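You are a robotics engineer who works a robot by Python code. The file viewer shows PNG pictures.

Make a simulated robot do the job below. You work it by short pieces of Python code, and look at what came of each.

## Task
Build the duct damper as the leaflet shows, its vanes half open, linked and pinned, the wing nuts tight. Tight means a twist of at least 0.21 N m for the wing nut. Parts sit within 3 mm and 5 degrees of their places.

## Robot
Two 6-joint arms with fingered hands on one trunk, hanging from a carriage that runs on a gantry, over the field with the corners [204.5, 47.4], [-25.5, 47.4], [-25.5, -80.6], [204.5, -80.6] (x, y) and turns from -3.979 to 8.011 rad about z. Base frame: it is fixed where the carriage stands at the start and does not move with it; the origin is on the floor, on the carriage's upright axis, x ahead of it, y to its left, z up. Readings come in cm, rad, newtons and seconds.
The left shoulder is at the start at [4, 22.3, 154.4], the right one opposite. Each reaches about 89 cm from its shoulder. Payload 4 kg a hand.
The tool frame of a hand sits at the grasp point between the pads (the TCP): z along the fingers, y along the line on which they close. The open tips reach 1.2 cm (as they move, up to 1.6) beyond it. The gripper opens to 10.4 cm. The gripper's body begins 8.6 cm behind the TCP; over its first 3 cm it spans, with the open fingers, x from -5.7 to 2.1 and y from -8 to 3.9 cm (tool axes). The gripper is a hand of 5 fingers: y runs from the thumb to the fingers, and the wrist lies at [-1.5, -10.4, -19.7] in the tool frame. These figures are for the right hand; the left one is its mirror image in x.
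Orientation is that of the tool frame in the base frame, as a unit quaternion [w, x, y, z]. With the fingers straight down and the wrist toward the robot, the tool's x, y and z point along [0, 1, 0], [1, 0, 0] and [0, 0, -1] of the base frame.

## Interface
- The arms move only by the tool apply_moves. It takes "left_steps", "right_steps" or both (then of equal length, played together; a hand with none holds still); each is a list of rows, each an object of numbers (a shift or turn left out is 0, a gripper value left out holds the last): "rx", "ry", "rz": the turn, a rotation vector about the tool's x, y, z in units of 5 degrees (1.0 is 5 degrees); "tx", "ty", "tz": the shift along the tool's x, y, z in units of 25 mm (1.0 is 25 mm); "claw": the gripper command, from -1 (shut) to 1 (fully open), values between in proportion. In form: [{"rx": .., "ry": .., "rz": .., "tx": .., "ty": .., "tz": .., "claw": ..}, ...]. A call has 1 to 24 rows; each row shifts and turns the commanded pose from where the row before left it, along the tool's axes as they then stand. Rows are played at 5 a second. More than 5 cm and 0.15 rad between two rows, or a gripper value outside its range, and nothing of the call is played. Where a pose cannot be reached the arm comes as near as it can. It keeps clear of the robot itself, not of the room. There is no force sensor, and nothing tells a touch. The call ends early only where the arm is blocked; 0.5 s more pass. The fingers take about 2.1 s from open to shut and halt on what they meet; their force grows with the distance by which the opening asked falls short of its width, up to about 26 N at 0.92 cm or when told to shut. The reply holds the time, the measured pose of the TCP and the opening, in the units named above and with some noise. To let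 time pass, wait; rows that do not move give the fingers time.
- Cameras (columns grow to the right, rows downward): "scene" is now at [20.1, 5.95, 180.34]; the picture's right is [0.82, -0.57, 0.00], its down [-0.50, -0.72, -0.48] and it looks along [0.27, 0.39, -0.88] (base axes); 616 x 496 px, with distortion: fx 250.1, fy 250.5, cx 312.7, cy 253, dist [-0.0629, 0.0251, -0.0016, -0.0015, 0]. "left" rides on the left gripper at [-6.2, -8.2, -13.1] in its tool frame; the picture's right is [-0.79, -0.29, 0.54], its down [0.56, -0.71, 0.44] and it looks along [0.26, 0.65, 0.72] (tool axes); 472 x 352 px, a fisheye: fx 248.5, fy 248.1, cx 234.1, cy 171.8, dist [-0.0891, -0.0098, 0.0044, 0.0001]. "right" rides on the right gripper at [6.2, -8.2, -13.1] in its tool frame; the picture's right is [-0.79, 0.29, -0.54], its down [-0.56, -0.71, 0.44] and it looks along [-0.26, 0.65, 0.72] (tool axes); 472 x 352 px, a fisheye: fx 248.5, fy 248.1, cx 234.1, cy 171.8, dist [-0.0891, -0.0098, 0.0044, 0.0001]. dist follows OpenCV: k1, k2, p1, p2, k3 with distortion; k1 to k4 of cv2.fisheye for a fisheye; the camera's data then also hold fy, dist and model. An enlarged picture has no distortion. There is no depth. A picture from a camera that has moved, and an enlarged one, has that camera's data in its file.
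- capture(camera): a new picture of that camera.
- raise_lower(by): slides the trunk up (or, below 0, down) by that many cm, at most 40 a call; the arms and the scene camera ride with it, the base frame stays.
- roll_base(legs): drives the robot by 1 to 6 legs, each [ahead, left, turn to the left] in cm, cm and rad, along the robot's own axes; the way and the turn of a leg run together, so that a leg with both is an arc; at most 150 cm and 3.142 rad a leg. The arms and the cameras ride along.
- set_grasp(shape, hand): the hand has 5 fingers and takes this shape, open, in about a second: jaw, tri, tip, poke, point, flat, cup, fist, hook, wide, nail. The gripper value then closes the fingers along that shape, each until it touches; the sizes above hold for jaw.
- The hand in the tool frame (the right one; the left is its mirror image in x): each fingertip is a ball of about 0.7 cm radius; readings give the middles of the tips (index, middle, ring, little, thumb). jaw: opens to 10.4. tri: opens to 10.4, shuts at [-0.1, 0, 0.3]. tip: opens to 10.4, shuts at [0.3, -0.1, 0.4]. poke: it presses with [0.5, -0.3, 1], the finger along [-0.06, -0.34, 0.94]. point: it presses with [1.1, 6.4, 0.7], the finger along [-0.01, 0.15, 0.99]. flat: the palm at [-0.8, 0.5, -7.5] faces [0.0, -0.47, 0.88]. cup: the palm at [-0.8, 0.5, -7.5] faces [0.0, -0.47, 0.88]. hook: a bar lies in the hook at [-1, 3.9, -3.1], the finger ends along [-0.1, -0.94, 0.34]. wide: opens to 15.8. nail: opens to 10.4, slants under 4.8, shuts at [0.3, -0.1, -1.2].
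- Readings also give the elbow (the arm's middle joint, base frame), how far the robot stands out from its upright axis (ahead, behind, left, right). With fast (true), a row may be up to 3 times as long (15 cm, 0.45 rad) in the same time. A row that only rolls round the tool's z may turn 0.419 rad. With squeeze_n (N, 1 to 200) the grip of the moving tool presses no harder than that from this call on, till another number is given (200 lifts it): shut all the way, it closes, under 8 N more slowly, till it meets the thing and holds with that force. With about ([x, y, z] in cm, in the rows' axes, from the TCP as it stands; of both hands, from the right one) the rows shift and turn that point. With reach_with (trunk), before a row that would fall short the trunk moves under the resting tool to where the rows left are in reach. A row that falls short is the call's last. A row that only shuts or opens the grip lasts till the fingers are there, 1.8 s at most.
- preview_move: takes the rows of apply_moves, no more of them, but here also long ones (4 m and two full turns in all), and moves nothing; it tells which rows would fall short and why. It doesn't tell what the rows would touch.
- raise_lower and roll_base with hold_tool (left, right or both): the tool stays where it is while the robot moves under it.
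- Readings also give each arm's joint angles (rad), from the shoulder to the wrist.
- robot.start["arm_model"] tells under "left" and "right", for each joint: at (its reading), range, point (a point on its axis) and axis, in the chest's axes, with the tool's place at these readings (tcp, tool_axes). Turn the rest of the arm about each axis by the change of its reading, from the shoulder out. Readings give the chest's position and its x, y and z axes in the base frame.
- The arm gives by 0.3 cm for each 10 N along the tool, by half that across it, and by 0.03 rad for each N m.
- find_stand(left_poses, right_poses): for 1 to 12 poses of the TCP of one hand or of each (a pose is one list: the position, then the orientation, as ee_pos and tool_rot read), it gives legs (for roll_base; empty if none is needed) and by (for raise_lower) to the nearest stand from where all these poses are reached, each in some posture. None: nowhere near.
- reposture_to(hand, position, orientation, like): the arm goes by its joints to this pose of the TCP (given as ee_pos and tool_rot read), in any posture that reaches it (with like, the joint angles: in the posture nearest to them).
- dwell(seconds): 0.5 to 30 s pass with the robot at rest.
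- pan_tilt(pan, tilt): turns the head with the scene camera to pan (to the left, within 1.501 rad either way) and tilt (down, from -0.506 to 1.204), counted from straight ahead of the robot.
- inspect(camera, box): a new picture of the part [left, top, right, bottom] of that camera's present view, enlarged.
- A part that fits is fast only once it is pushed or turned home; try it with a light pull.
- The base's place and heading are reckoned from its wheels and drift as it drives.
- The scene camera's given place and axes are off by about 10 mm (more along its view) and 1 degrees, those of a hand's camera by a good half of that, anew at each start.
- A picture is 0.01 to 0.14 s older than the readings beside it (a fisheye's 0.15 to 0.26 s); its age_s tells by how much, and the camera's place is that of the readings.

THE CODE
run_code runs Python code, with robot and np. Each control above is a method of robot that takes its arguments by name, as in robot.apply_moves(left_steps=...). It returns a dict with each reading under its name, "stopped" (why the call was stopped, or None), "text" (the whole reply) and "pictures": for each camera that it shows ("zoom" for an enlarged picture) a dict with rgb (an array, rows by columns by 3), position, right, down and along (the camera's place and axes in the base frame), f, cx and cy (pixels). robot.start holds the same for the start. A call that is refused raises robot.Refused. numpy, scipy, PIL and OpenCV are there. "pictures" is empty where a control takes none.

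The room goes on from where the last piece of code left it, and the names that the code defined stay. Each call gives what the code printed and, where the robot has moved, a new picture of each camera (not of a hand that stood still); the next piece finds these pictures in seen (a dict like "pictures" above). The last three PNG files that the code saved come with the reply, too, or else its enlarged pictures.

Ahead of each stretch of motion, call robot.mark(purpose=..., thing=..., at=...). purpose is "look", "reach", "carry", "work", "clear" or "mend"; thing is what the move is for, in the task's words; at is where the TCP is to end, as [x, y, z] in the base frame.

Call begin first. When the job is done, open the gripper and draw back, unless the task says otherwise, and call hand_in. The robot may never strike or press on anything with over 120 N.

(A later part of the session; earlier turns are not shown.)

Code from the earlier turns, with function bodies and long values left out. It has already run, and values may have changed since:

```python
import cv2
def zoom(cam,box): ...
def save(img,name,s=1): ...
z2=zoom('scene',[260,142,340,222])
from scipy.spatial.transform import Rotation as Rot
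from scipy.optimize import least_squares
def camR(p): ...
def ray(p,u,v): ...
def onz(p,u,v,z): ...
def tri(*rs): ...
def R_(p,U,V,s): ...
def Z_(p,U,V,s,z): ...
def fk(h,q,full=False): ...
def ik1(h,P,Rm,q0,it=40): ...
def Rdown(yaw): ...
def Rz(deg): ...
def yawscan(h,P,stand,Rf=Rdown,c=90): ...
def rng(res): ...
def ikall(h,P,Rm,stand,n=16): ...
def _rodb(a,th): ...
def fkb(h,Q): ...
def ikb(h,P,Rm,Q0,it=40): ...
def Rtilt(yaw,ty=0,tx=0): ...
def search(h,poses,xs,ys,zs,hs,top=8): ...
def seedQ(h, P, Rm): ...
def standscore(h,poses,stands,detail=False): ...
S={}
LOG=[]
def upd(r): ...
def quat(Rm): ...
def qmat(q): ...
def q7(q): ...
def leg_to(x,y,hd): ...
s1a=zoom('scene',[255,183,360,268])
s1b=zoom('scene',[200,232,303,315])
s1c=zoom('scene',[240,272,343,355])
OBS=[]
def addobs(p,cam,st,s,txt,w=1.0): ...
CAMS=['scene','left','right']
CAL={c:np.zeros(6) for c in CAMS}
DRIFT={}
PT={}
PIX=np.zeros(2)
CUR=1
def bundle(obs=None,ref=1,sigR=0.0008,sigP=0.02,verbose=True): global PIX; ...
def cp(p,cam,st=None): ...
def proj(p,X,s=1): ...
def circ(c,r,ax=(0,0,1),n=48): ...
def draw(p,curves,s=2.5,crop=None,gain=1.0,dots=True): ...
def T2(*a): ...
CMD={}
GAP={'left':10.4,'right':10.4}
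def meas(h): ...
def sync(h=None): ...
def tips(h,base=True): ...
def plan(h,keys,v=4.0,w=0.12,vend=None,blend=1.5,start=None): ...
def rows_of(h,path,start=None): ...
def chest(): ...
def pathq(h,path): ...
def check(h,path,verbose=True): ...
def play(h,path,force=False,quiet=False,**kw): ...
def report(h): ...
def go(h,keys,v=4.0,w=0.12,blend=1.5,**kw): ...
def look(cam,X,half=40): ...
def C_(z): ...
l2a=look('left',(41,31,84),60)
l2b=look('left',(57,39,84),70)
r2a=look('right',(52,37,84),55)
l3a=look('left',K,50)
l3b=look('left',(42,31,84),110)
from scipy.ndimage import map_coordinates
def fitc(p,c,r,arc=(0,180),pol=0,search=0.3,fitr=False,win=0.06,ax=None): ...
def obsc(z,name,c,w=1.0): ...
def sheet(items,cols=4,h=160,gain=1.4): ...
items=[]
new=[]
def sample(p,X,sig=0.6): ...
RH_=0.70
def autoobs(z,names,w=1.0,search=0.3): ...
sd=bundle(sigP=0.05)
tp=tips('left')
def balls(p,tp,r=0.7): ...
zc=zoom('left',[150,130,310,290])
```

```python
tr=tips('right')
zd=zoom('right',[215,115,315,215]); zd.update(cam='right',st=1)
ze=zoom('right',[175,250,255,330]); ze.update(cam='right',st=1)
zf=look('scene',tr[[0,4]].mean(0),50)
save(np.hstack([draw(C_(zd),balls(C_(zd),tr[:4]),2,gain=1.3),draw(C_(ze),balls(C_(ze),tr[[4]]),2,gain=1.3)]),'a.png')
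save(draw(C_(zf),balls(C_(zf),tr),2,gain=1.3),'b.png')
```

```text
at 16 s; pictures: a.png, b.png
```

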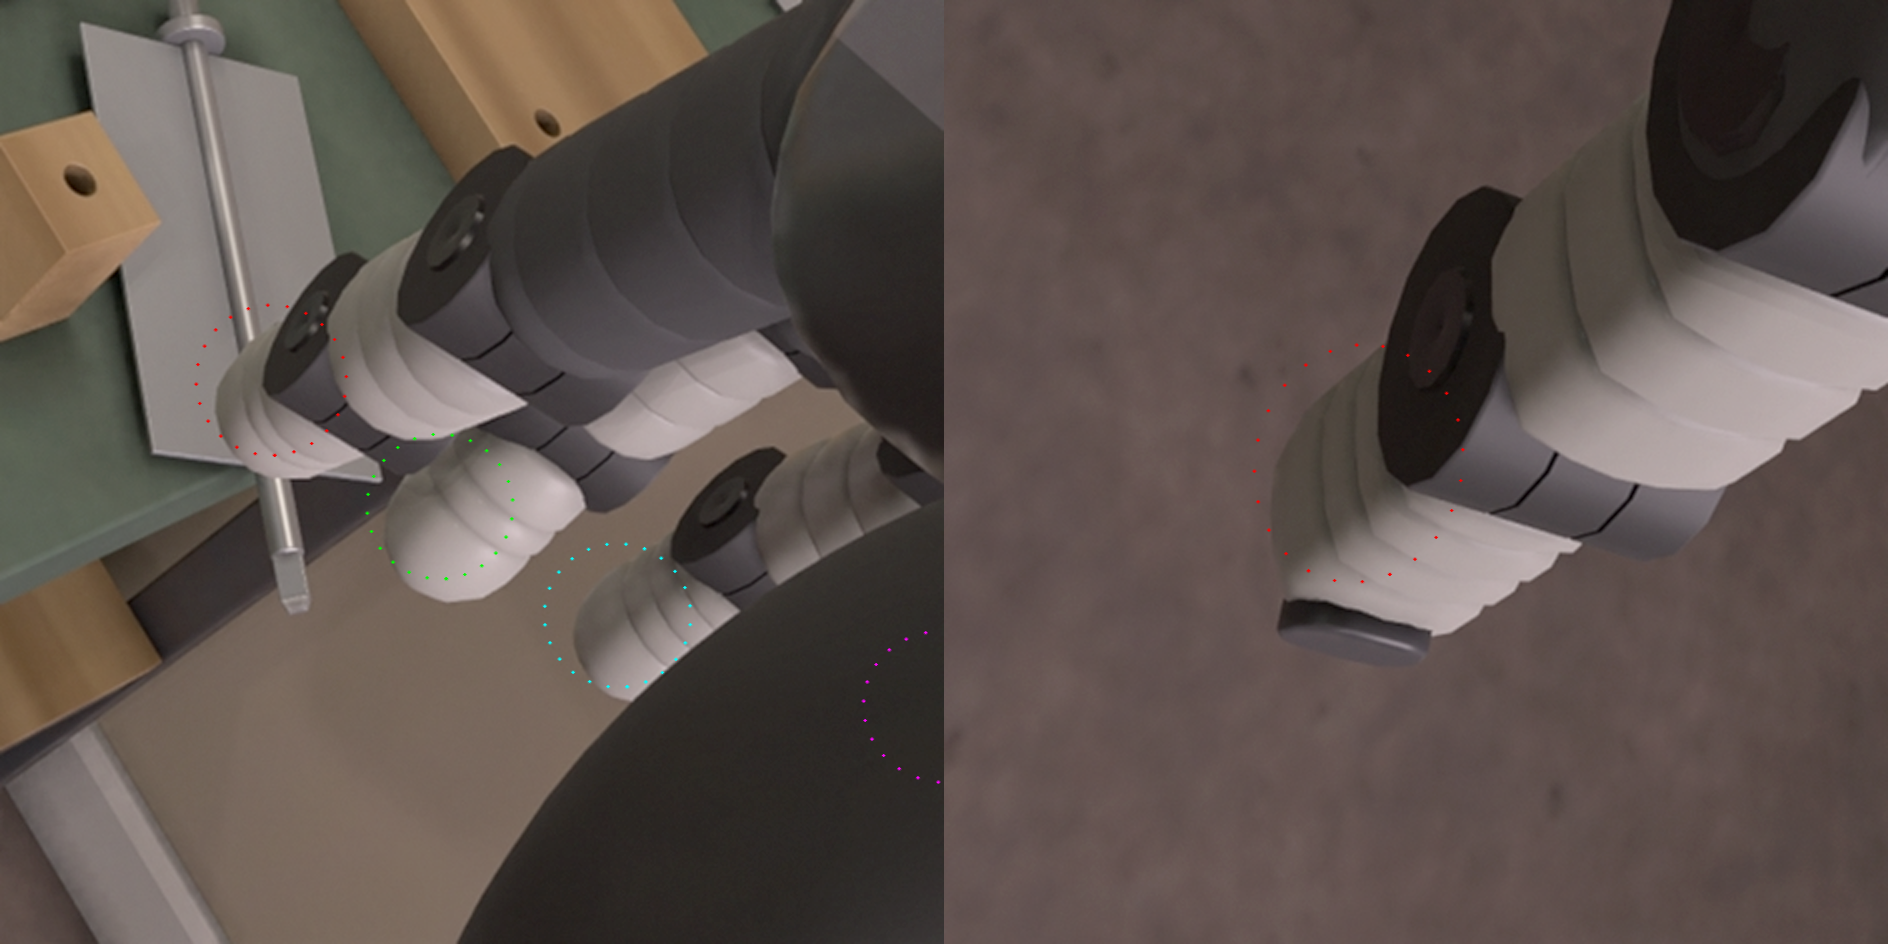

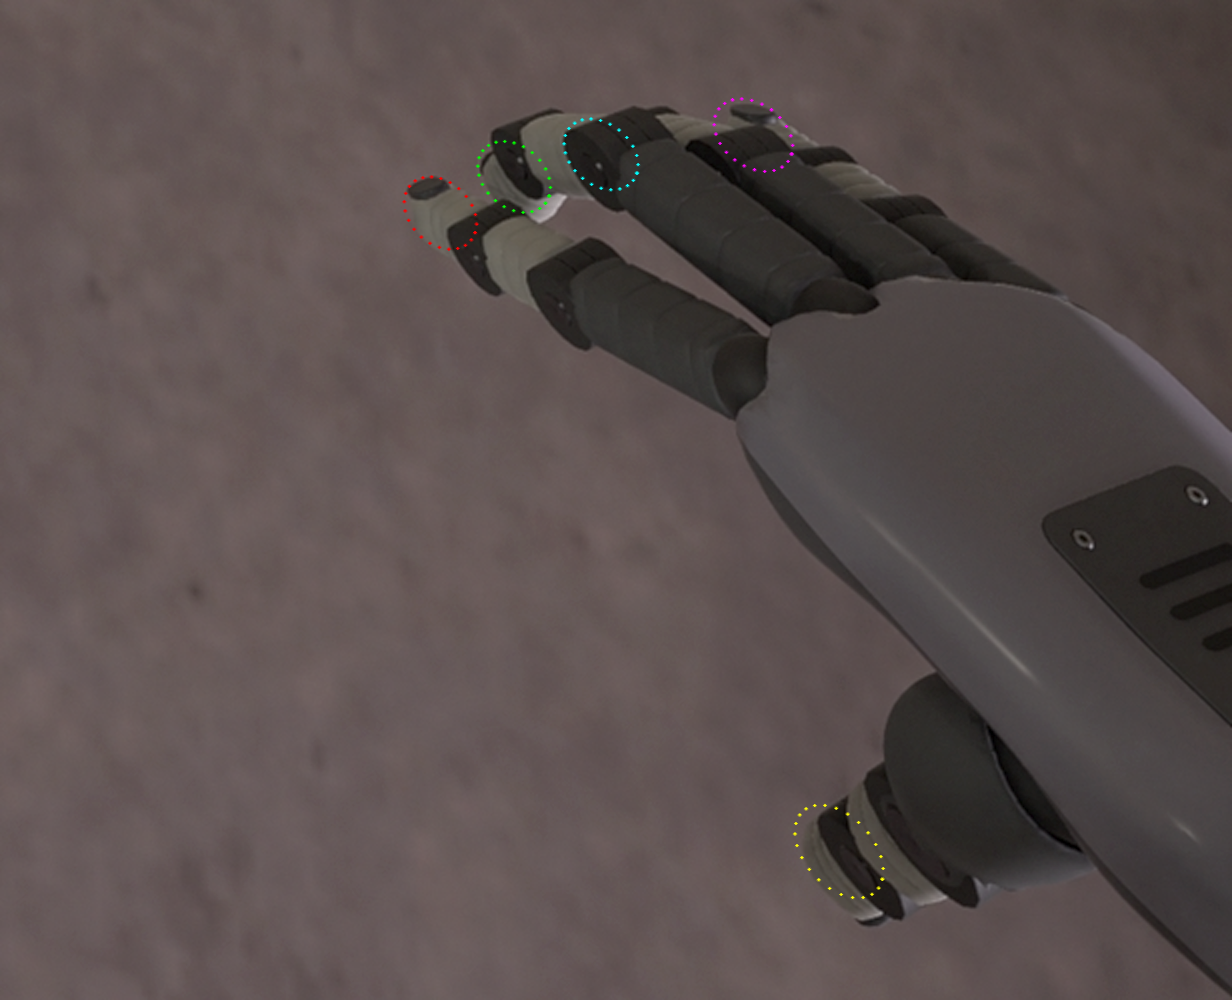

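```python
FIX=[]
def addfix(z,X,U,V,s,sig=0.05):
    Xc=camR(z).T@(np.array(X)-z['position']); FIX.append((z['cam'],Xc,((U+.5)/s-.5-z['cx'])/z['f'],((V+.5)/s-.5-z['cy'])/z['f'],sig))
addfix(zc,tp[1],570,595,3); addfix(zd,tr[1],457,530,2); addfix(zd,tr[2],645,628,2,0.08); addfix(zd,tr[0],290,405,2,0.08)
def bundle(obs=None,ref=None,sigR=0.0008,sigP=0.05,verbose=True):
    global PIX
    obs=obs or OBS; ref=CUR if ref is None else ref
    cnt={}
    vk=lambda o:(o['cam'],tuple(np.round(o['p']['position'],2)))
    for o in obs: cnt.setdefault(o['n'],set()).add(vk(o))
    obs=[o for o in obs if len(cnt[o['n']])>1]
    names=sorted({o['n'] for o in obs}); sts=sorted({o['st'] for o in obs}-{ref})
    views=sorted({vk(o) for o in obs})
    X0=np.array([PT[n] if n in PT else tri(*[ray(cp(o['p'],o['cam'],o['st']),o['u'],o['v']) for o in obs if o['n']==n])[0] for n in names])
    ip=np.array([names.index(o['n']) for o in obs]); ic=np.array([CAMS.index(o['cam']) for o in obs]); iv=np.array([views.index(vk(o)) for o in obs])
    ist=np.array([sts.index(o['st']) if o['st']!=ref else len(sts) for o in obs])
    Rn=np.array([camR(o['p']) for o in obs]); Pn=np.array([o['p']['position'] for o in obs],float)
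    F=np.array([o['p']['f'] for o in obs]); C=np.array([[o['p']['cx'],o['p']['cy']] for o in obs]); UV=np.array([[o['u'],o['v']] for o in obs]); W=np.array([o['w'] for o in obs])
    n1=18; n2=n1+3*len(sts); n3=n2+2; n4=n3+6*len(views)
    fc=np.array([CAMS.index(f[0]) for f in FIX]); fX=np.array([f[1] for f in FIX]); fu=np.array([f[2:4] for f in FIX]); fs=np.array([f[4] for f in FIX])
    def res(x,raw=False):
        cal=x[:18].reshape(3,6); dr=np.vstack([x[n1:n2].reshape(-1,3),np.zeros(3)]); vw=x[n3:n4].reshape(-1,6); X=x[n4:].reshape(-1,3)[ip]
        d=dr[ist]; c,s=np.cos(d[:,2]),np.sin(d[:,2]); a=X[:,0]-56; b=X[:,1]-39
        Xs=np.stack([c*a-s*b+56+d[:,0],s*a+c*b+39+d[:,1],X[:,2]],1)
        Xc=np.einsum('nji,nj->ni',Rn,Xs-Pn)-cal[ic,:3]-vw[iv,:3]
        Xc=Rot.from_rotvec(cal[ic,3:]+vw[iv,3:]).inv().apply(Xc)
        e=F[:,None]*Xc[:,:2]/Xc[:,2:]+C+x[n2:n3]-UV
        Y=Rot.from_rotvec(cal[fc,3:]).inv().apply(fX-cal[fc,:3]); ef=Y[:,:2]-fu*Y[:,2:]
        if raw: return e,ef
        pr=(cal/np.array([[1,1,1.5,.017,.017,.017],[.6,.6,1.2,.01,.01,.01],[.6,.6,1.2,.01,.01,.01]])).ravel()
        return np.r_[(e*W[:,None]/0.4).ravel(),(ef/fs[:,None]).ravel(),pr,x[n2:n3]/0.5,(vw/np.array([sigP]*3+[sigR]*3)).ravel()]
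    x0=np.r_[np.concatenate([CAL[c] for c in CAMS]),np.concatenate([DRIFT.get(s,np.zeros(3)) for s in sts]) if sts else [],PIX,np.zeros(6*len(views)),X0.ravel()]
    sol=least_squares(res,x0,loss='soft_l1',f_scale=2.0,x_scale='jac',max_nfev=25); x=sol.x
    for i,c in enumerate(CAMS): CAL[c]=x[6*i:6*i+6]
    for i,s in enumerate(sts): DRIFT[s]=x[n1+3*i:n1+3*i+3]
    DRIFT[ref]=np.zeros(3); PIX=x[n2:n3]
    for i,n in enumerate(names): PT[n]=x[n4+3*i:n4+3*i+3]
    e,ef=res(x,True); cov=np.linalg.inv(sol.jac.T@sol.jac); sd=np.sqrt(np.diag(cov))
    if verbose:
        print('rms px',np.sqrt((e**2).mean()).round(2),'pix',PIX,'drift',{k:np.round(v,4).tolist() for k,v in DRIFT.items()},'tips',ef.ravel())
        for i,c in enumerate(CAMS): print(c,CAL[c][:3],np.degrees(CAL[c][3:]),'sd',sd[6*i:6*i+3],np.degrees(sd[6*i+3:6*i+6]))
        V=x[n3:n4].reshape(-1,6); print('view dev deg',np.round(np.degrees(np.linalg.norm(V[:,3:],axis=1)),2),'cm',np.linalg.norm(V[:,:3],axis=1))
        for k in np.argsort(-np.abs(e).max(1))[:3]: print('  out',obs[k]['cam'],obs[k]['st'],obs[k]['n'],e[k])
    return {n:sd[n4+3*i:n4+3*i+3] for i,n in enumerate(names)}
sd=bundle()
for n in 'H1 H2 H3 H4 K1 K2 K3 K4 Y2'.split(): print(n,PT[n],sd[n])
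print(fitc(C_(l3a),PT['K3'],1.1,(180,90),0))
```

```text
rms px 0.26 pix [-0.24 -0.3 ] drift {0: [-0.0546, -0.1915, -0.001], 1: [0.0, 0.0, 0.0]} tips [ 0.1   0.07  0.03 -0.13 -0.06 -0.01  0.   -0.15]
scene [ 0.18 -0.02  0.86] [-0.31 -0.19  0.33] sd [0.09 0.08 0.11] [0.05 0.06 0.06]
left [ 0.19 -0.13  1.58] [-0.52  0.17  0.01] sd [0.06 0.05 0.08] [0.06 0.06 0.06]
right [-0.03 -0.15 -0.32] [-0.54 -0.63 -0.04] sd [0.04 0.05 0.09] [0.06 0.05 0.06]
view dev deg [0.06 0.04 0.05 0.   0.02 0.08 0.05 0.09 0.02 0.02 0.02] cm [0.04 0.05 0.11 0.01 0.04 0.13 0.11 0.1  0.02 0.03 0.03]
  out left 0 PLfl [1.5 0.6]
  out right 0 PRfl [-1.33 -0.52]
  out left 1 Btr [-1.2  -0.27]
H1 [45.55 39.2  84.22] [0.04 0.05 0.09]
H2 [52.54 39.21 84.21] [0.04 0.05 0.09]
H3 [59.53 39.21 84.22] [0.04 0.05 0.09]
H4 [66.52 39.22 84.21] [0.04 0.05 0.09]
K1 [26.57 44.53 83.78] [0.06 0.06 0.12]
K2 [18.7  47.37 83.74] [0.07 0.07 0.13]
K3 [37.59 31.56 83.75] [0.04 0.04 0.09]
K4 [38.85 27.17 83.78] [0.04 0.04 0.09]
Y2 [44.82 29.68 83.96] [0.04 0.04 0.09]
(array([37.6 , 31.56, 83.75]), 1.1, 0.0031386419024369847, 1.0)
at 16 s; pictures: none, as the robot has not moved
```

```python
def rel(h,P): return CMD[h][0]+np.array(P,float)-meas(h)[0]
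K=np.array([37.6,31.56,83.77])
go('left',[(rel('left',K+[0,0,1.5]),None,3.4,2.0),(rel('left',K+[0,0,0.05]),None,None,1.0)]); print(S['left_fingertips'])
z=look('left',K,60); c=fitc(C_(z),K,1.1,(180,90),0); print(c); P,Rm=meas('left'); print('in tool',Rm.T@(c[0]-P))
save(draw(C_(z),[circ(c[0],1.1)]+balls(C_(z),tips('left')[[0,1,4]]),2,gain=1.4),'a.png')
```

```text
NOTE ["left joints allow a turn about the tool's z of: [4.014, -1.745]"]
left t 17.9 P [37.38 31.53 83.77] dP [-0.    0.01 -0.  ] dR [-0.06  0.1  -0.16] gap 3.36 chest z 142.44
[[-0.83, 2.38, 0.41], [1.07, 2.42, 0.41], [2.58, -0.67, -5.59], [4.22, -0.86, -6.2], [0.0, -2.51, 0.3]]
(array([37.53, 31.53, 83.77]), 1.1, 0.0055033610774441145, 1.0)
in tool [-0.08 -0.13 -0.  ]
at 18 s; pictures: scene, left, a.png
```

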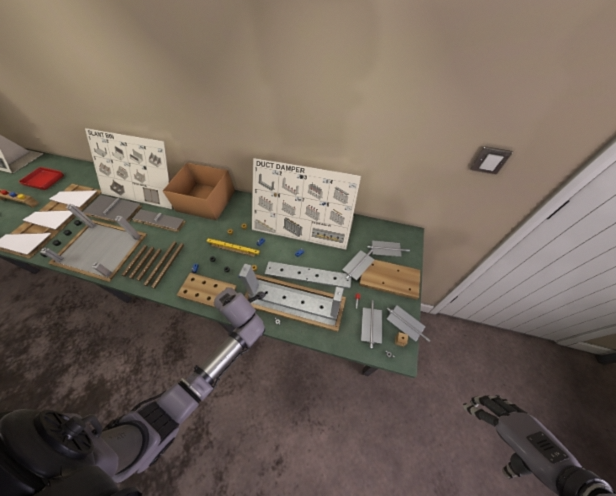

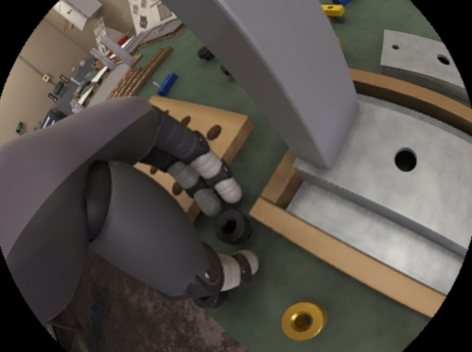

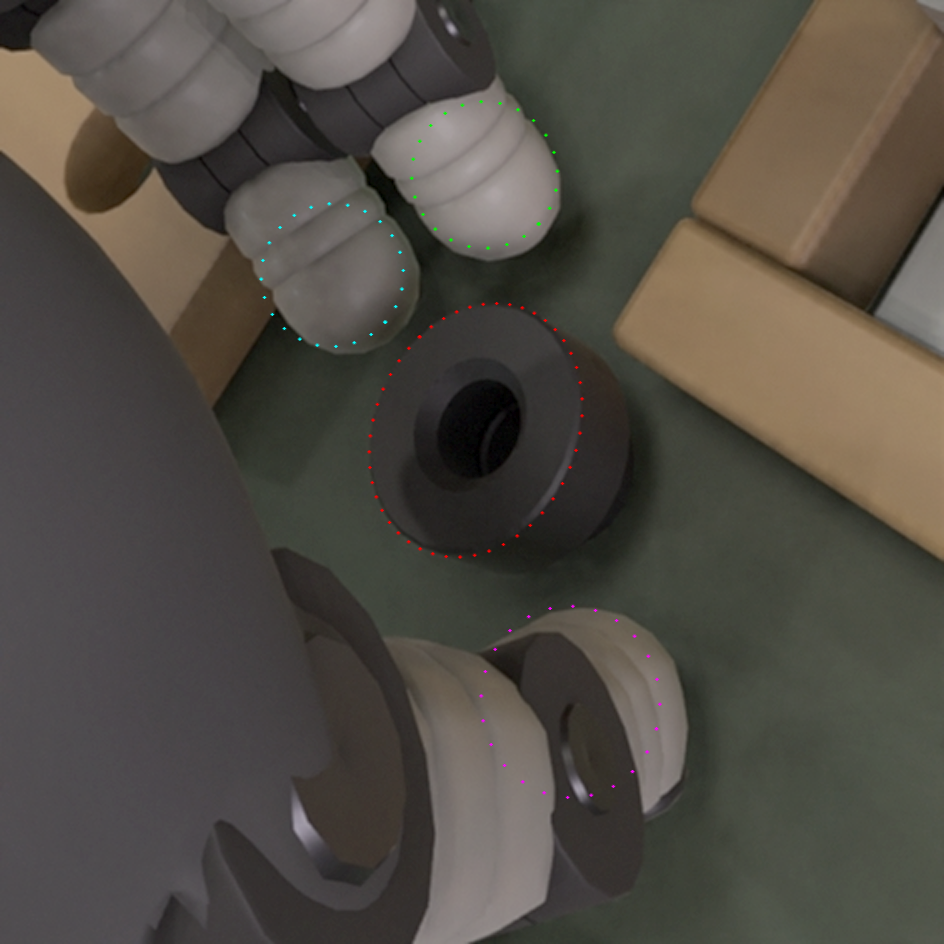

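```python
def grip(h,gap,n=None,shift=None,extra=0):
    P,Rm=CMD[h]; path=[]
    if shift is not None: P=P+np.array(shift,float); path.append((P,Rm,None))
    path.append((P,Rm,gap)); path+= [(P,Rm,gap)]*extra
    r=play(h,path,**({'squeeze_n':n} if n else {})); print(S[h+'_fingertips']); return r
P,Rm=meas('left')
grip('left',0,15,Rm@[-0.18,-0.18,0])
z=look('left',K,60); c=fitc(C_(z),K,1.1,(180,90),0); print(c); P,Rm=meas('left'); print('in tool',Rm.T@(c[0]-P))
save(draw(C_(z),[circ(c[0],1.1),circ(c[0]-[0,0,0.8],1.1)],2,gain=1.4),'a.png')
```

```text
NOTE ["left joints allow a turn about the tool's z of: [4.014, -1.745]"]
left t 19.8 P [37.76 31.47 83.77] dP [ 0.13 -0.12 -0.  ] dR [-0.06  0.1  -0.16] gap 1.37 chest z 142.44
[[-0.67, 1.23, 0.41], [1.04, 1.19, 0.36], [2.61, -0.7, -6.26], [4.24, -0.89, -6.56], [-0.03, -1.54, 0.19]]
(array([37.81, 31.52, 83.77]), 1.1, 0.014290817540011387, 0.9)
in tool [-0.07 -0.02 -0.  ]
at 20 s; pictures: scene, left, a.png
```

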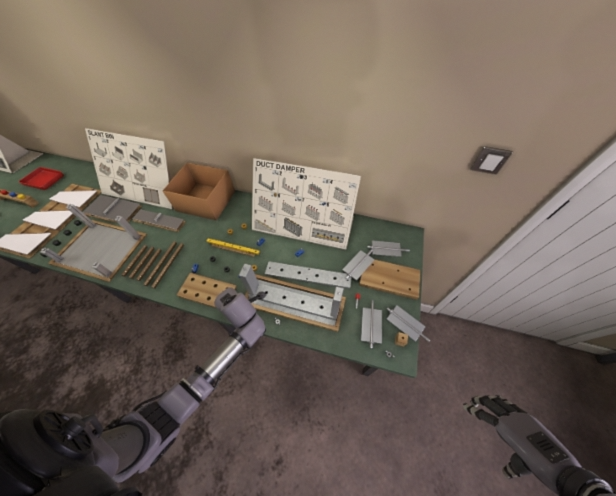

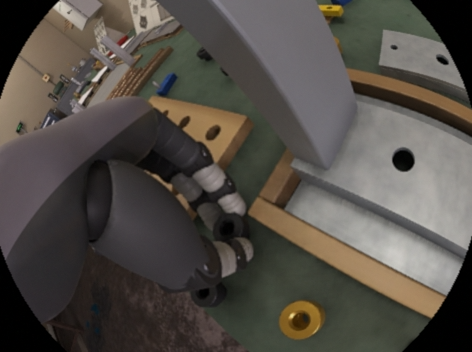

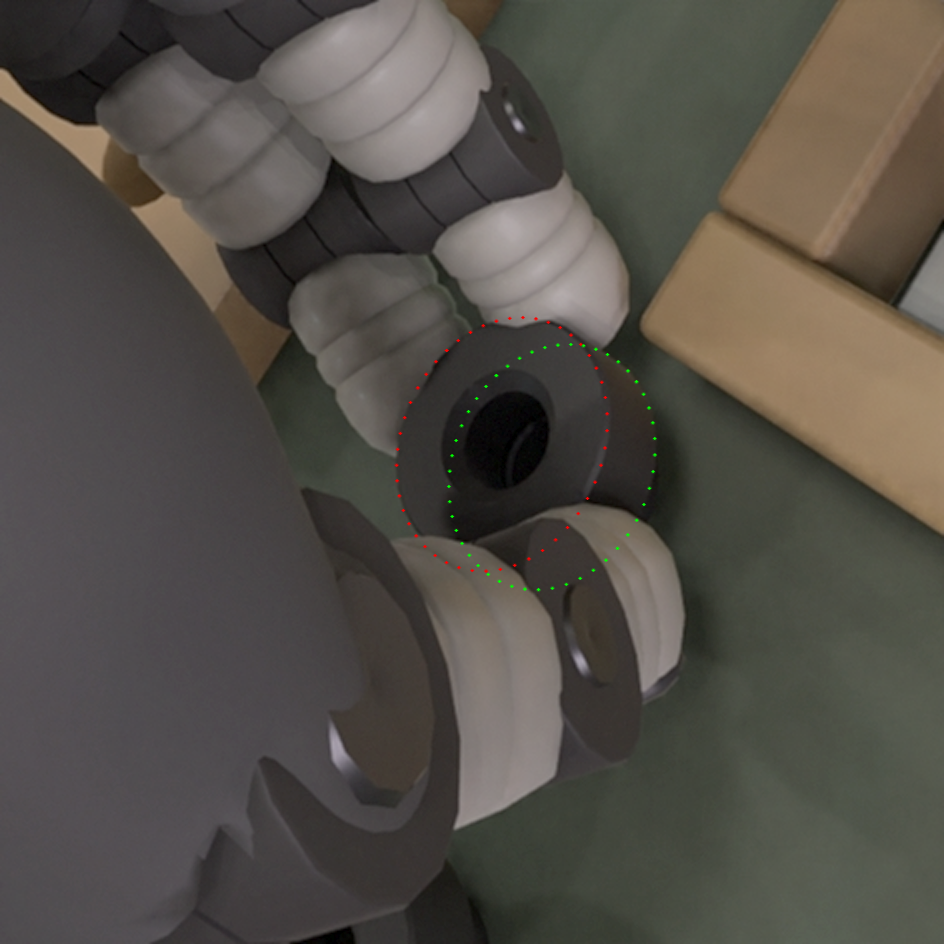

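```python
def lmfit(p,n,search=0.3):
    if n[0] in'HW' or n[:2]=='RH': return fitc(p,PT[n],0.69,(0,110),1,search)
    return fitc(p,PT[n],1.1,(180,90),0,search)
def locate(cam,names,add=False,half=42,fit=None,verbose=True):
    "error of the camera's place: true = corrected reading + d"
    A=np.eye(3)/0.1**2; b=np.zeros(3); items=[]; rsd=[]
    for n in names.split():
        z=look(cam,PT[n],half); p=C_(z); c,r,e,ok=(fit or lmfit)(p,n); items.append((p,[circ(c,r,n=24)],c,r*1.7))
        if ok<0.7 or e>0.03: print('poor',n,round(e,3),ok); continue
        d=c-p['position']; L=np.linalg.norm(d); d/=L; M=(np.eye(3)-np.outer(d,d))/(0.015**2+(0.0007*L)**2); A+=M; b+=M@(PT[n]-c); rsd.append((n,d,PT[n]-c))
        if add: obsc(z,n,c)
    x=np.linalg.solve(A,b)
    if verbose: print('locate',cam,x,'sd',np.sqrt(np.diag(np.linalg.inv(A))),'res',{n:round(float(np.linalg.norm(np.cross(d,e-x))),3) for n,d,e in rsd})
    return x,items
d,it=locate('left','H1 Y2 W14',add=True); save(sheet(it),'a.png')
print(CMD['left'][0],meas('left')[0]+d)
print(fitc(C_(z),K,1.1,(200,50),0), fitc(C_(z),K,0.55,(0,180),0,fitr=True,search=0.3))
```

```text
locate left [-0.06 -0.15  0.18] sd [0.01 0.01 0.02] res {'H1': 0.014, 'Y2': 0.04, 'W14': 0.076}
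[37.63 31.59 83.77] [37.7  31.32 83.95]
(array([37.81, 31.53, 83.77]), 1.1, 0.010530484589484468, 0.9833333333333333) (array([37.75, 31.54, 83.77]), np.float64(0.5696850490189492), 0.00840572081409732, 0.9333333333333333)
at 20 s; pictures: a.png
```

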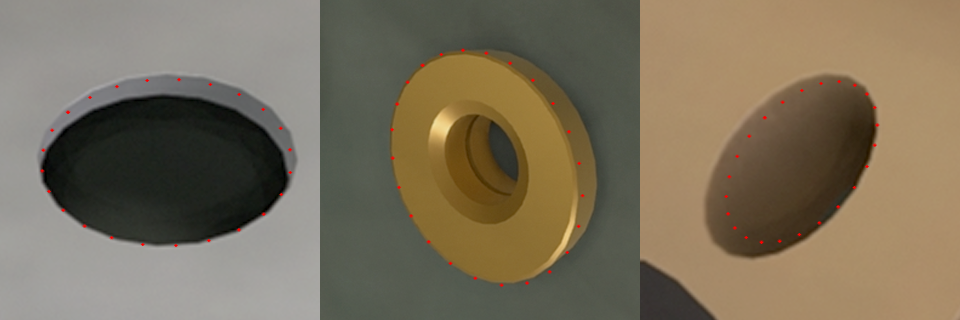

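```python
OBS[:]=[o for o in OBS if not(o['n']=='W14' and 'tcp' in o['p'])]
ZB=82.0
def caps(a,b,r,n=4): return [(np.array(a,float)+(np.array(b,float)-np.array(a,float))*t,r) for t in np.linspace(0,1,n)]
def handballs(h,gap,shape=None):
    shape=shape or S[h+'_shape']; g=gap/2+0.7; B={}
    def fing(x,xt,z0=0.0):
        pip=3.1+0.42*g; dip=1.4+0.8*g
        return caps((xt,g,0.35+z0),(x,dip,-1.5+z0),0.8,3)+caps((x,dip,-1.5+z0),(x,pip,-4+z0),0.95,3)+caps((x,pip,-4+z0),(x,2.6,-8.6),1.1)
    def curl(x): return caps((x,2.4,-8.6),(x,2.3,-4.3),1.1)+caps((x,2.3,-4.3),(x*0.85,-0.8,-5.2),1.0)
    f=fing(1.1,0.6+0.05*gap)
    f+=fing(-1.0,-1.0) if shape in('jaw','tri') else curl(-1.0)
    f+=(fing(-3.0,-2.8,-0.4)+fing(-5.0,-5.0,-1.8)) if shape=='jaw' else curl(-3.0)+curl(-4.7)
    B['fingers']=f
    B['thumb']=caps((0,-g,0.25),(0,-1.5-0.72*g,-2),0.85,3)+caps((0,-1.5-0.72*g,-2),(0.3,-3.8-0.28*g,-5.2),1.15,3)+caps((0.3,-3.8-0.28*g,-5.2),(0.2,-4.8,-9.5),1.9,3)
    B['palm']=sum([caps((x,2.3,-9.2),(x*0.8-0.3,-4.5,-13),1.7,5) for x in(0.6,-1.1,-2.7,-4.2)],[])
    B['wrist']=caps((-1.5,-6.3,-14.3),(-1.5,-8,-16.5),3.8,2)+[(np.array([-1.5,-10.4,-19.7]),5.3)]
    B['cam']=[(np.array([6.6,-9.1,-14.1]),2.6)]+caps((5.5,-8.5,-14.3),(1.5,-7,-15),1.2,3)
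    sx=np.array([-1 if h=='left' else 1,1,1])
    return {k:(np.array([b[0]*sx for b in v]),np.array([b[1] for b in v])) for k,v in B.items()}
BOX={}
def setbox(n,lo,hi): BOX[n]=((np.array(lo,float)+hi)/2,np.eye(3),(np.array(hi,float)-lo)/2)
def setobs():
    x0,y0=(PT['H1'][:2]+PT['H4'][:2])/2
    setbox('postL',(x0-16.55,y0-2.25,82),(x0-14.3,y0+2.25,100.3)); setbox('postR',(x0+14.3,y0-2.25,82),(x0+16.55,y0+2.25,100.3))
    setbox('frame',(x0-16.6,y0-3,82),(x0+16.6,y0+3,84.2)); setbox('tray',(x0-18,y0-6.4,82),(x0+18,y0+6.4,83.5)); setbox('bench',(-150,24.5,78),(101.5,82,ZB))
setobs()
A_=cp(s1a,'scene',1); l0=Z_(A_,35,915,2.5,82); l1=Z_(A_,1294,1188,2.5,82); 
lt=tri(R_(A_,1484,250,2.5),R_(cp(z2,'scene',0),876,58,2.5)); print('leaflet',l0,l1,lt)
ex=(l1-l0)/np.linalg.norm(l1-l0); ez=lt[0]-l1; ez-=ex*(ez@ex); Hh=np.linalg.norm(ez); ez/=Hh
BOX['leaflet']=((l0+l1)/2+ez*Hh/2,np.array([ex,np.cross(ez,ex),ez]).T,np.array([np.linalg.norm(l1-l0)/2,0.2,Hh/2]))
cb=Z_(cp(s1b,'scene',1),372,68,2.5,82); print('carton corner',cb); setbox('carton',(cb[0]-24,cb[1],82),(cb[0],cb[1]+16,96))
setbox('wall',(-150,82,0),(200,90,250)); setbox('block',(PT['BH'][0]-1.6,PT['BH'][1]-1.6,82),(PT['BH'][0]+1.6,PT['BH'][1]+1.6,86.2))
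def sdf(X,b):
    q=np.abs((X-b[0])@b[1])-b[2]; return np.linalg.norm(np.maximum(q,0),axis=1)+np.minimum(q.max(1),0)
def clear(h,path,held=None,lim=2.5,shape=None,Q=None,stand=None):
    C,Hc=stand or chest(); Q=pathq(h,path) if Q is None else Q; out={}; g=GAP[h]
    for i,(p,r,gg) in enumerate(path):
        g=g if gg is None else gg; B={k:(p+v[0]@r.T,v[1]) for k,v in handballs(h,g,shape).items()}
        if held is not None: B['held']=(p+np.array(held[0])@r.T,np.array(held[1]))
        _,_,ax,pp=fkb(h,Q[i:i+1,:6]); ax=ax[0]@Hc.T; pp=pp[0]@Hc.T+C
        w5=pp[3]+ax[3]*((pp[4]-pp[3])@ax[3])
        b=caps(pp[3],w5,4.0,6)+[(w5,4.8)]+caps(pp[2],pp[3],5.5,2); B['arm']=(np.array([x[0] for x in b]),np.array([x[1] for x in b]))
        for k,(X,rad) in B.items():
            for n,bx in BOX.items():
                d=(sdf(X,bx)-rad).min()
                if d<lim and d<out.get((k,n),(99,))[0]: out[(k,n)]=(round(float(d),1),i)
    print('clear',{a+'-'+b:v for (a,b),v in out.items()})
H=PT['H2']; P=CMD['left'][0]
path=plan('left',[(P+[0,-0.3,4],None,None,1.5),((45,28,90),Rdown(130)),((H[0],35.5,90),Rdown(98)),((H[0],H[1],87.0),Rdown(90),None,1.5)])
check('left',path); clear('left',[(p,r,2.0) for p,r,g in path])
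```

```text
leaflet [27.62 66.63 82.  ] [69.91 67.44 82.  ] (array([ 69.56,  82.05, 108.48]), [0.01, 0.01])
carton corner [ 9.5  67.35 82.  ]
rows 15 err 0.02 margins [0.86 0.45 0.63 2.37 0.62 1.48] min|q6| 0.97 max dq [0.04 0.06 0.07 0.06 0.05 0.12] end q [-0.03  0.11  1.61 -0.13 -0.97  0.4 ]
clear {'fingers-tray': (0.9, 0), 'fingers-bench': (1.4, 0), 'thumb-tray': (1.4, 0), 'thumb-bench': (1.4, 0), 'fingers-frame': (1.7, 14), 'thumb-frame': (1.7, 14)}
at 20 s; pictures: none, as the robot has not moved
```

```python
robot.mark(purpose='carry',thing='black bush 1',at=[float(H[0]),float(H[1]),85.2])
path=plan('left',[(P+[0,-0.3,4],None,None,1.5),((45,28,90),Rdown(130)),((H[0],35.5,90),Rdown(98)),((H[0],H[1],88.2),Rdown(90),None,2),((H[0],H[1],87.2),None,None,0.6)])
play('left',path); print(S['left_fingertips'])
d,it=locate('left','H2 H3 H4',add=True)
P,Rm=meas('left'); z=look('left',P+[0,0,-1.5],50); p=C_(z)
c=fitc(p,P,1.1,(200,55),0); ci=fitc(p,P,0.57,(0,180),0); print(c,ci,'in tool',Rm.T@(c[0]-P),Rm.T@(ci[0]-P))
save(draw(p,[circ(c[0],1.1),circ(c[0]-[0,0,0.8],1.1),circ(c[0]-[0,0,1.8],0.66),circ(PT['H2']-d,0.69),circ(ci[0],.57)],2.2,gain=1.6),'a.png')
zr_=look('right',PT['H2']+[0,0,2],30); zs=look('scene',PT['H2']+[0,0,2],30)
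save(np.hstack([draw(C_(q),[circ(c[0]+d,1.1),circ(c[0]+d-[0,0,1.8],0.66),circ(PT['H2'],.69)],5,(PT['H2']+[0,0,2],400),gain=1.4) for q in(zr_,zs)]),'b.png'); save(sheet(it),'c.png')
```

```text
NOTE ["left joints allow a turn about the tool's z of: [3.142, -2.618]"]
left t 23.2 P [52.54 39.14 87.09] dP [ 0.   -0.07 -0.11] dR [-0.11 -0.11 -0.11] gap 1.26 chest z 142.44
[[-0.67, 1.23, 0.41], [1.04, 1.19, 0.36], [2.72, -0.42, -6.48], [4.23, -0.74, -7.04], [0.02, -1.62, 0.33]]
locate left [-0.04 -0.07  0.11] sd [0.01 0.02 0.03] res {'H2': 0.009, 'H3': 0.006, 'H4': 0.006}
(array([52.41, 39.07, 87.09]), 1.1, 0.004740633752595565, 0.85) (array([52.38, 39.13, 87.09]), 0.57, 0.006443972529939375, 0.9666666666666667) in tool [ 0.13 -0.07 -0.  ] [ 0.16 -0.01 -0.  ]
at 23 s; pictures: scene, left, a.png, b.png, c.png
```

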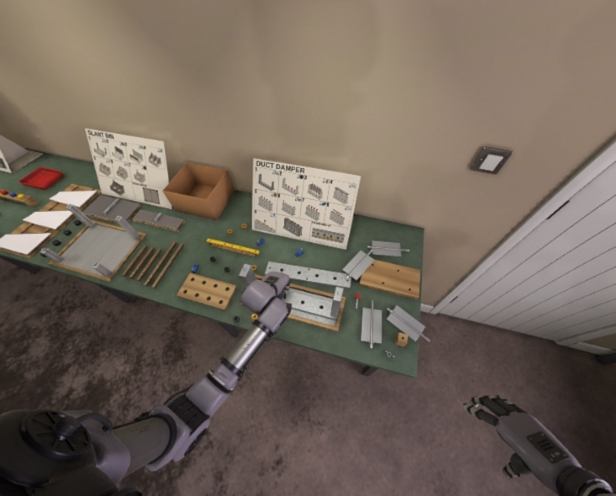

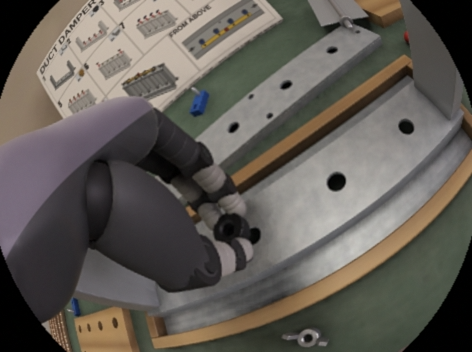

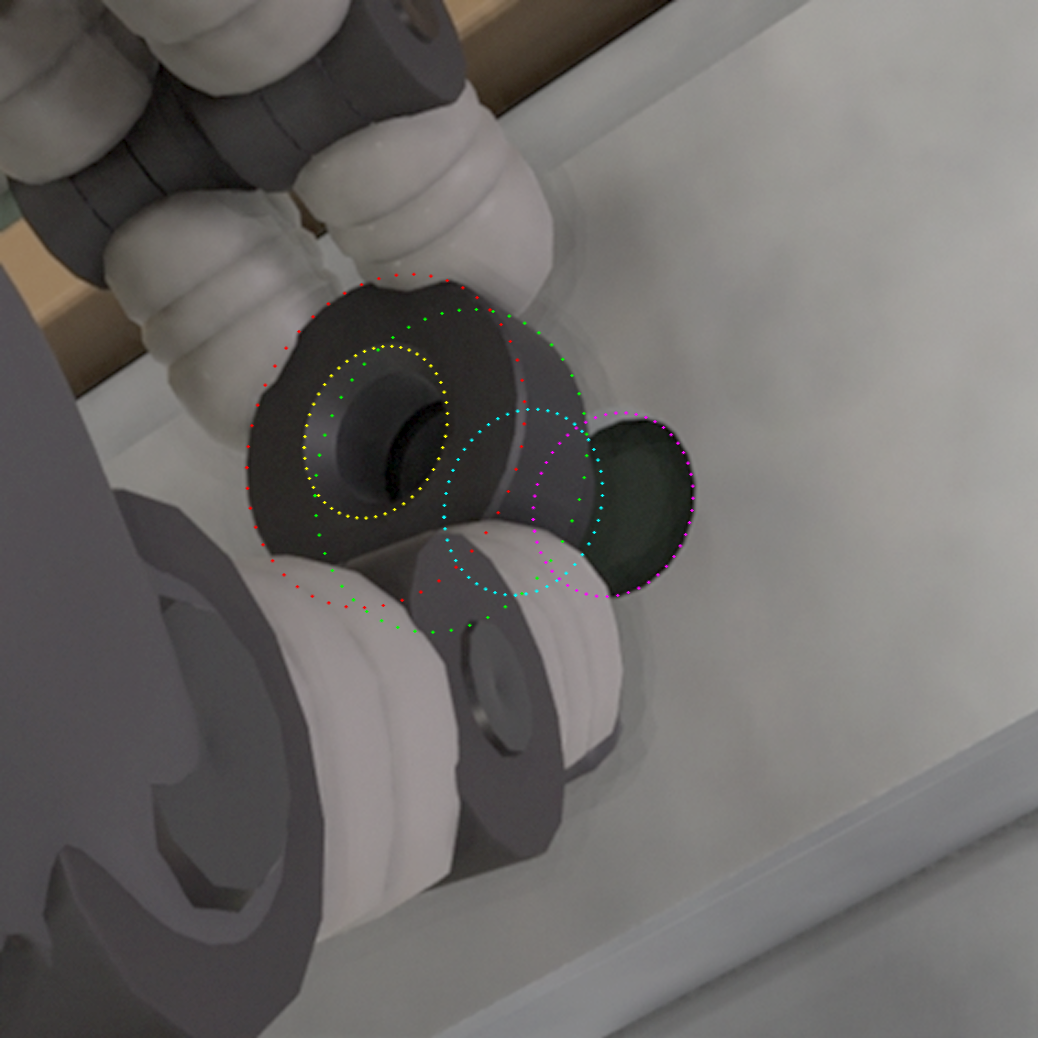

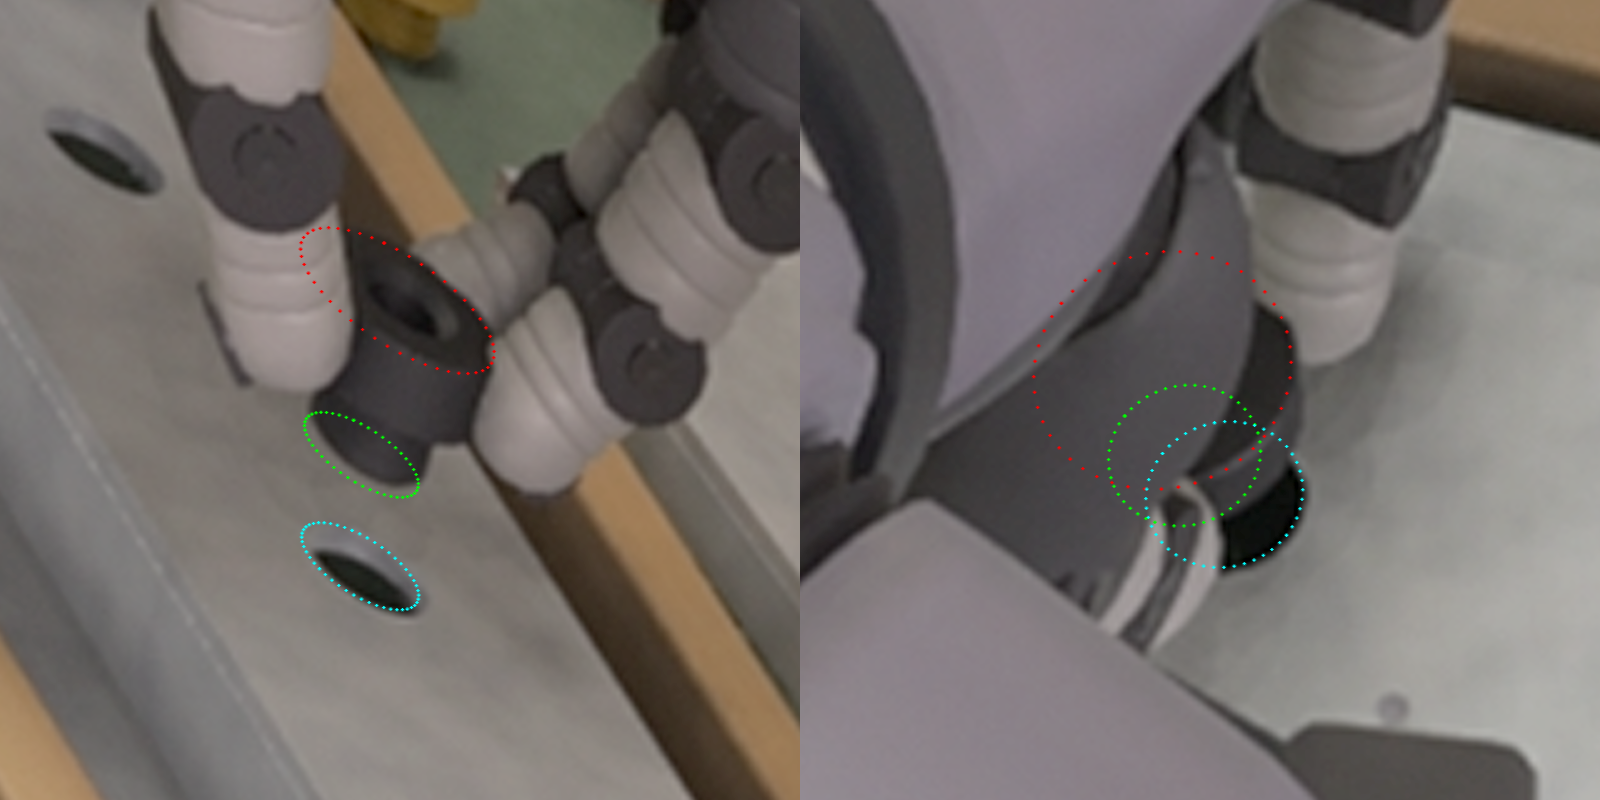

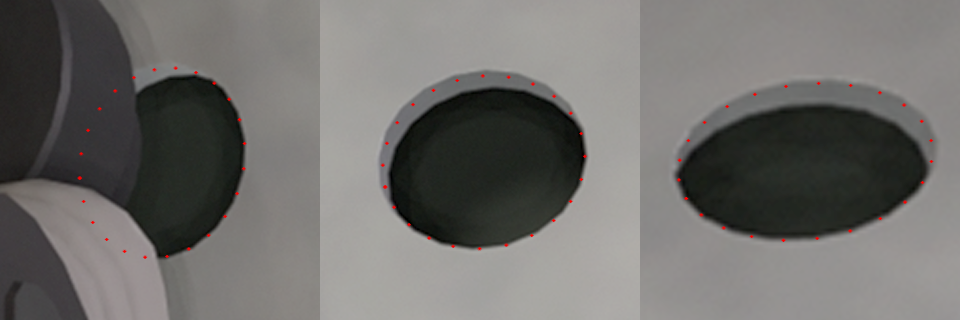

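```python
P=CMD['left'][0]+[0.17,0.17,0]
go('left',[(P+[0,0,-0.7],None,None,0.7),(P+[0,0,-1.85],None,None,0.4)],blend=0); print(S['left_fingertips'])
def viewH(H,hand='left',other='right',curves=[],rad=2.6,h=330,gain=1.5):
    its=[]
    for cam,hf in((hand,50),(other,30),('scene',30)):
        z=look(cam,H,hf); its.append((C_(z),curves,H,rad))
    save(sheet(its,3,h,gain),'a.png'); return its
its=viewH(PT['H2']+[0,0,0.8],curves=[circ(PT['H2']+[0,0,1.1],1.1)])
```

```text
NOTE ["left joints allow a turn about the tool's z of: [2.618, -2.618]"]
left t 24.5 P [52.73 39.32 85.53] dP [ 0.02 -0.06  0.18] dR [-0.   -0.11  0.  ] gap 1.26 chest z 142.43
[[-0.57, 1.21, 0.38], [1.04, 1.19, 0.36], [2.72, -0.42, -6.48], [4.23, -0.74, -7.04], [0.02, -1.62, 0.33]]
at 24 s; pictures: scene, left, a.png
```

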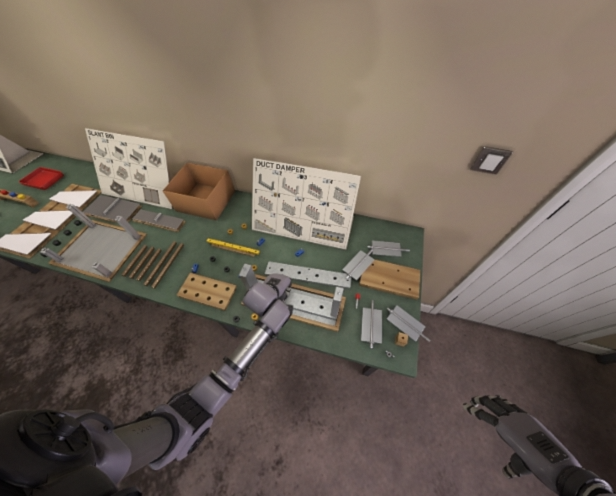

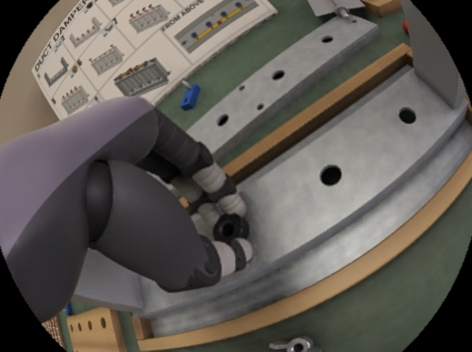

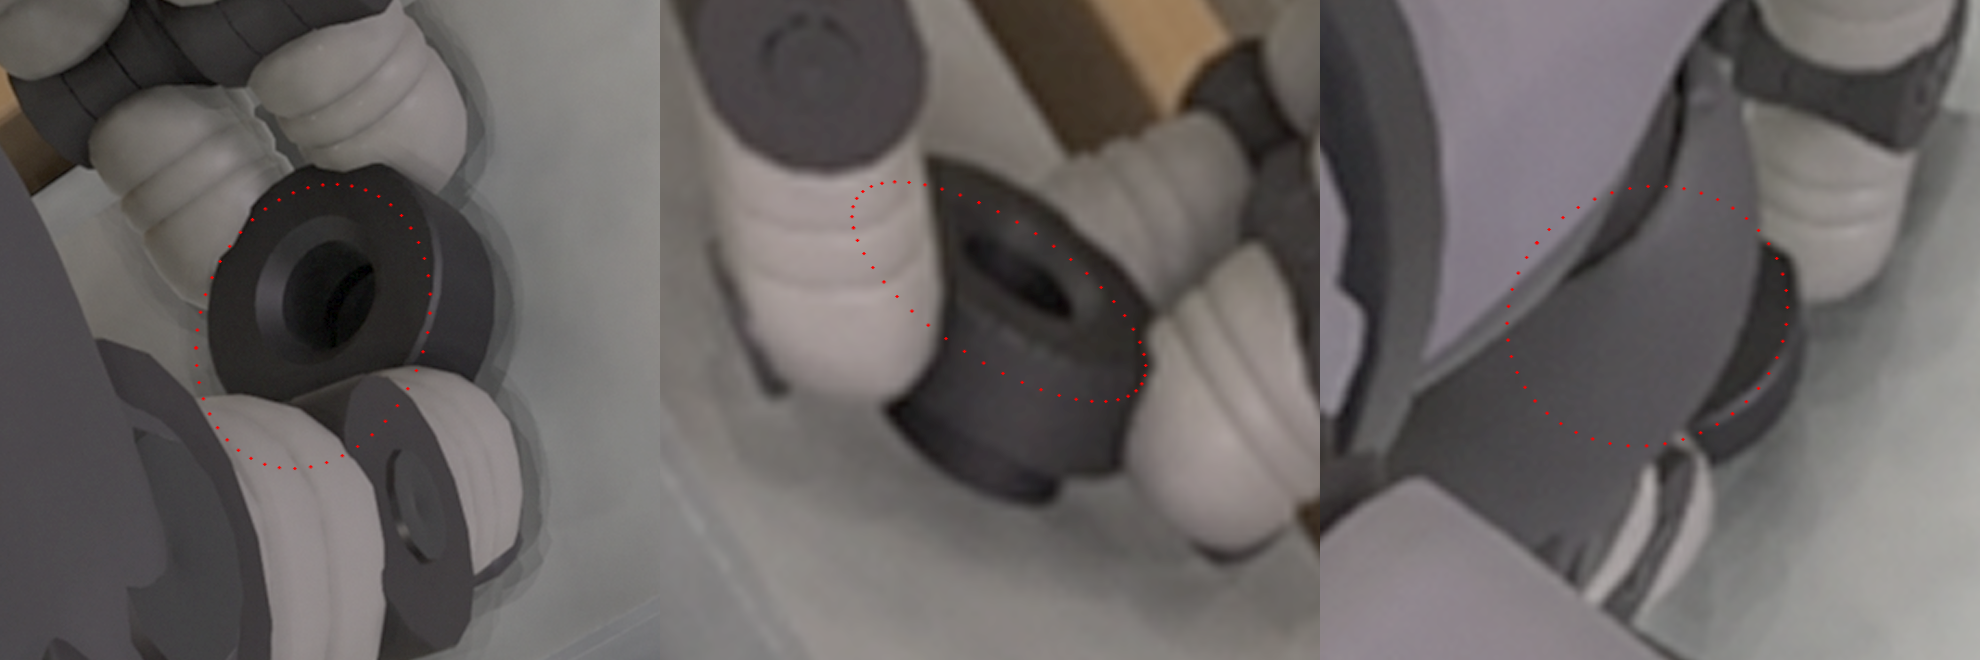

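```python
def lmfit(p,n,search=0.3):
    if n[0]=='H' or n[:2]=='RH': return fitc(p,PT[n],0.703,(0,110),1,search)
    return fitc(p,PT[n],1.1,(180,90),0,search)
d,it=locate('left','H3 H4 RH2'); print(meas('left')[0]+d,CMD['left'][0])
def fitmodel(pics,curvefn,x0,sig,win=(0.12,0.06,0.04),show=False):
    "edge fit: curvefn(x,p)-> list of (points Nx3, polarity); prior sig on x"
    x=np.array(x0,float); sig=np.array(sig,float)
    for w in win:
        data=[]
        for p in pics:
            img=cv2.GaussianBlur(p['rgb'].astype(np.float32),(0,0),0.7); pp=[]
            for X,pol in curvefn(x,p):
                uv=proj(p,X); t=np.gradient(uv,axis=0); t/=np.linalg.norm(t,axis=1)[:,None]+1e-9; n=np.stack([t[:,1],-t[:,0]],1)
                sc=p['f']/((X.mean(0)-p['position'])@p['along']); W=max(2.0,w*sc); o=np.linspace(-W,W,31); dl=max(0.8,0.012*sc)
                def smp(o_):
                    U=uv[None]+o_[:,None,None]*n[None]; return np.stack([map_coordinates(img[:,:,k],[U[...,1],U[...,0]],order=1,mode='nearest') for k in range(3)],-1)
                g=smp(o+dl)-smp(o-dl); G=np.linalg.norm(g,axis=-1) if pol==0 else np.maximum(pol*g.mean(-1),0)
                k=(G*np.exp(-0.5*(o/W)**2)[:,None]).argmax(0); j=np.arange(len(uv)); kk=np.clip(k,1,29); a,b,c=G[kk-1,j],G[kk,j],G[kk+1,j]
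                off=o[kk]+(o[1]-o[0])*np.clip(0.5*(a-c)/(a-2*b+c-1e-9),-1,1); H_,W_=img.shape[:2]
                wt=(k>0)&(k<30)&(uv[:,0]>2)&(uv[:,0]<W_-3)&(uv[:,1]>2)&(uv[:,1]<H_-3); wt=wt*np.minimum(1,b/12)
                pp.append((uv+off[:,None]*n,n,wt/max(0.5,0.008*sc)))
            data.append(pp)
        def res(x_):
            r=[]
            for p,pp in zip(pics,data):
                for (X,pol),(e,n,wt) in zip(curvefn(x_,p),pp): r.append(((proj(p,X)-e)*n).sum(1)*wt)
            return np.concatenate(r)
        s=least_squares(lambda x_:np.r_[res(x_),(x_-x0)/sig],x,loss='cauchy',x_scale=sig); x=s.x
    sdv=np.sqrt(np.diag(np.linalg.inv(s.jac.T@s.jac))); return x,sdv,float(np.median(np.abs(res(x))))
def arcpts(p,c,r,ax,a0,half,n=30):
    ax=np.array(ax,float)/np.linalg.norm(ax); e1=p['position']-c; e1=e1-ax*(e1@ax); e1/=np.linalg.norm(e1); e2=np.cross(ax,e1); th=np.radians(a0+np.linspace(-half,half,n))
    return c+r*(np.outer(np.cos(th),e1)+np.outer(np.sin(th),e2))
def bushcurves(hf=0.8):
    def f(x,p):
        c=x[:3]; ax=np.array([x[3],x[4],1.]); ax/=np.linalg.norm(ax)
        return [(arcpts(p,c-0.04*ax,1.1,ax,180,85),0),(arcpts(p,c,0.565,ax,0,180),0),(arcpts(p,c-(hf-0.0)*ax,1.1,ax,0,80),0),(arcpts(p,c,1.06,ax,0,70),0)]
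    return f
P,Rm=meas('left'); p=C_(look('left',P,45))
x,s_,e=fitmodel([p],bushcurves(),np.r_[P+Rm@[0.13,0,0],0,0],[.2,.2,.2,.15,.15]); print(x[:3]+d,np.degrees(x[3:]),s_,e,Rm.T@(x[:3]-P))
save(draw(p,[c for c,_ in bushcurves()(x,p)],2,gain=1.7),'a.png')
```

```text
locate left [-0.15 -0.09  0.13] sd [0.01 0.02 0.03] res {'H3': 0.001, 'H4': 0.009, 'RH2': 0.02}
[52.58 39.23 85.66] [52.71 39.38 85.35]
[52.52 39.1  85.82] [-0.27  5.86] [0.02 0.03 0.05 0.02 0.01] 0.3599204240771018 [ 0.06 -0.12 -0.16]
at 24 s; pictures: a.png
```

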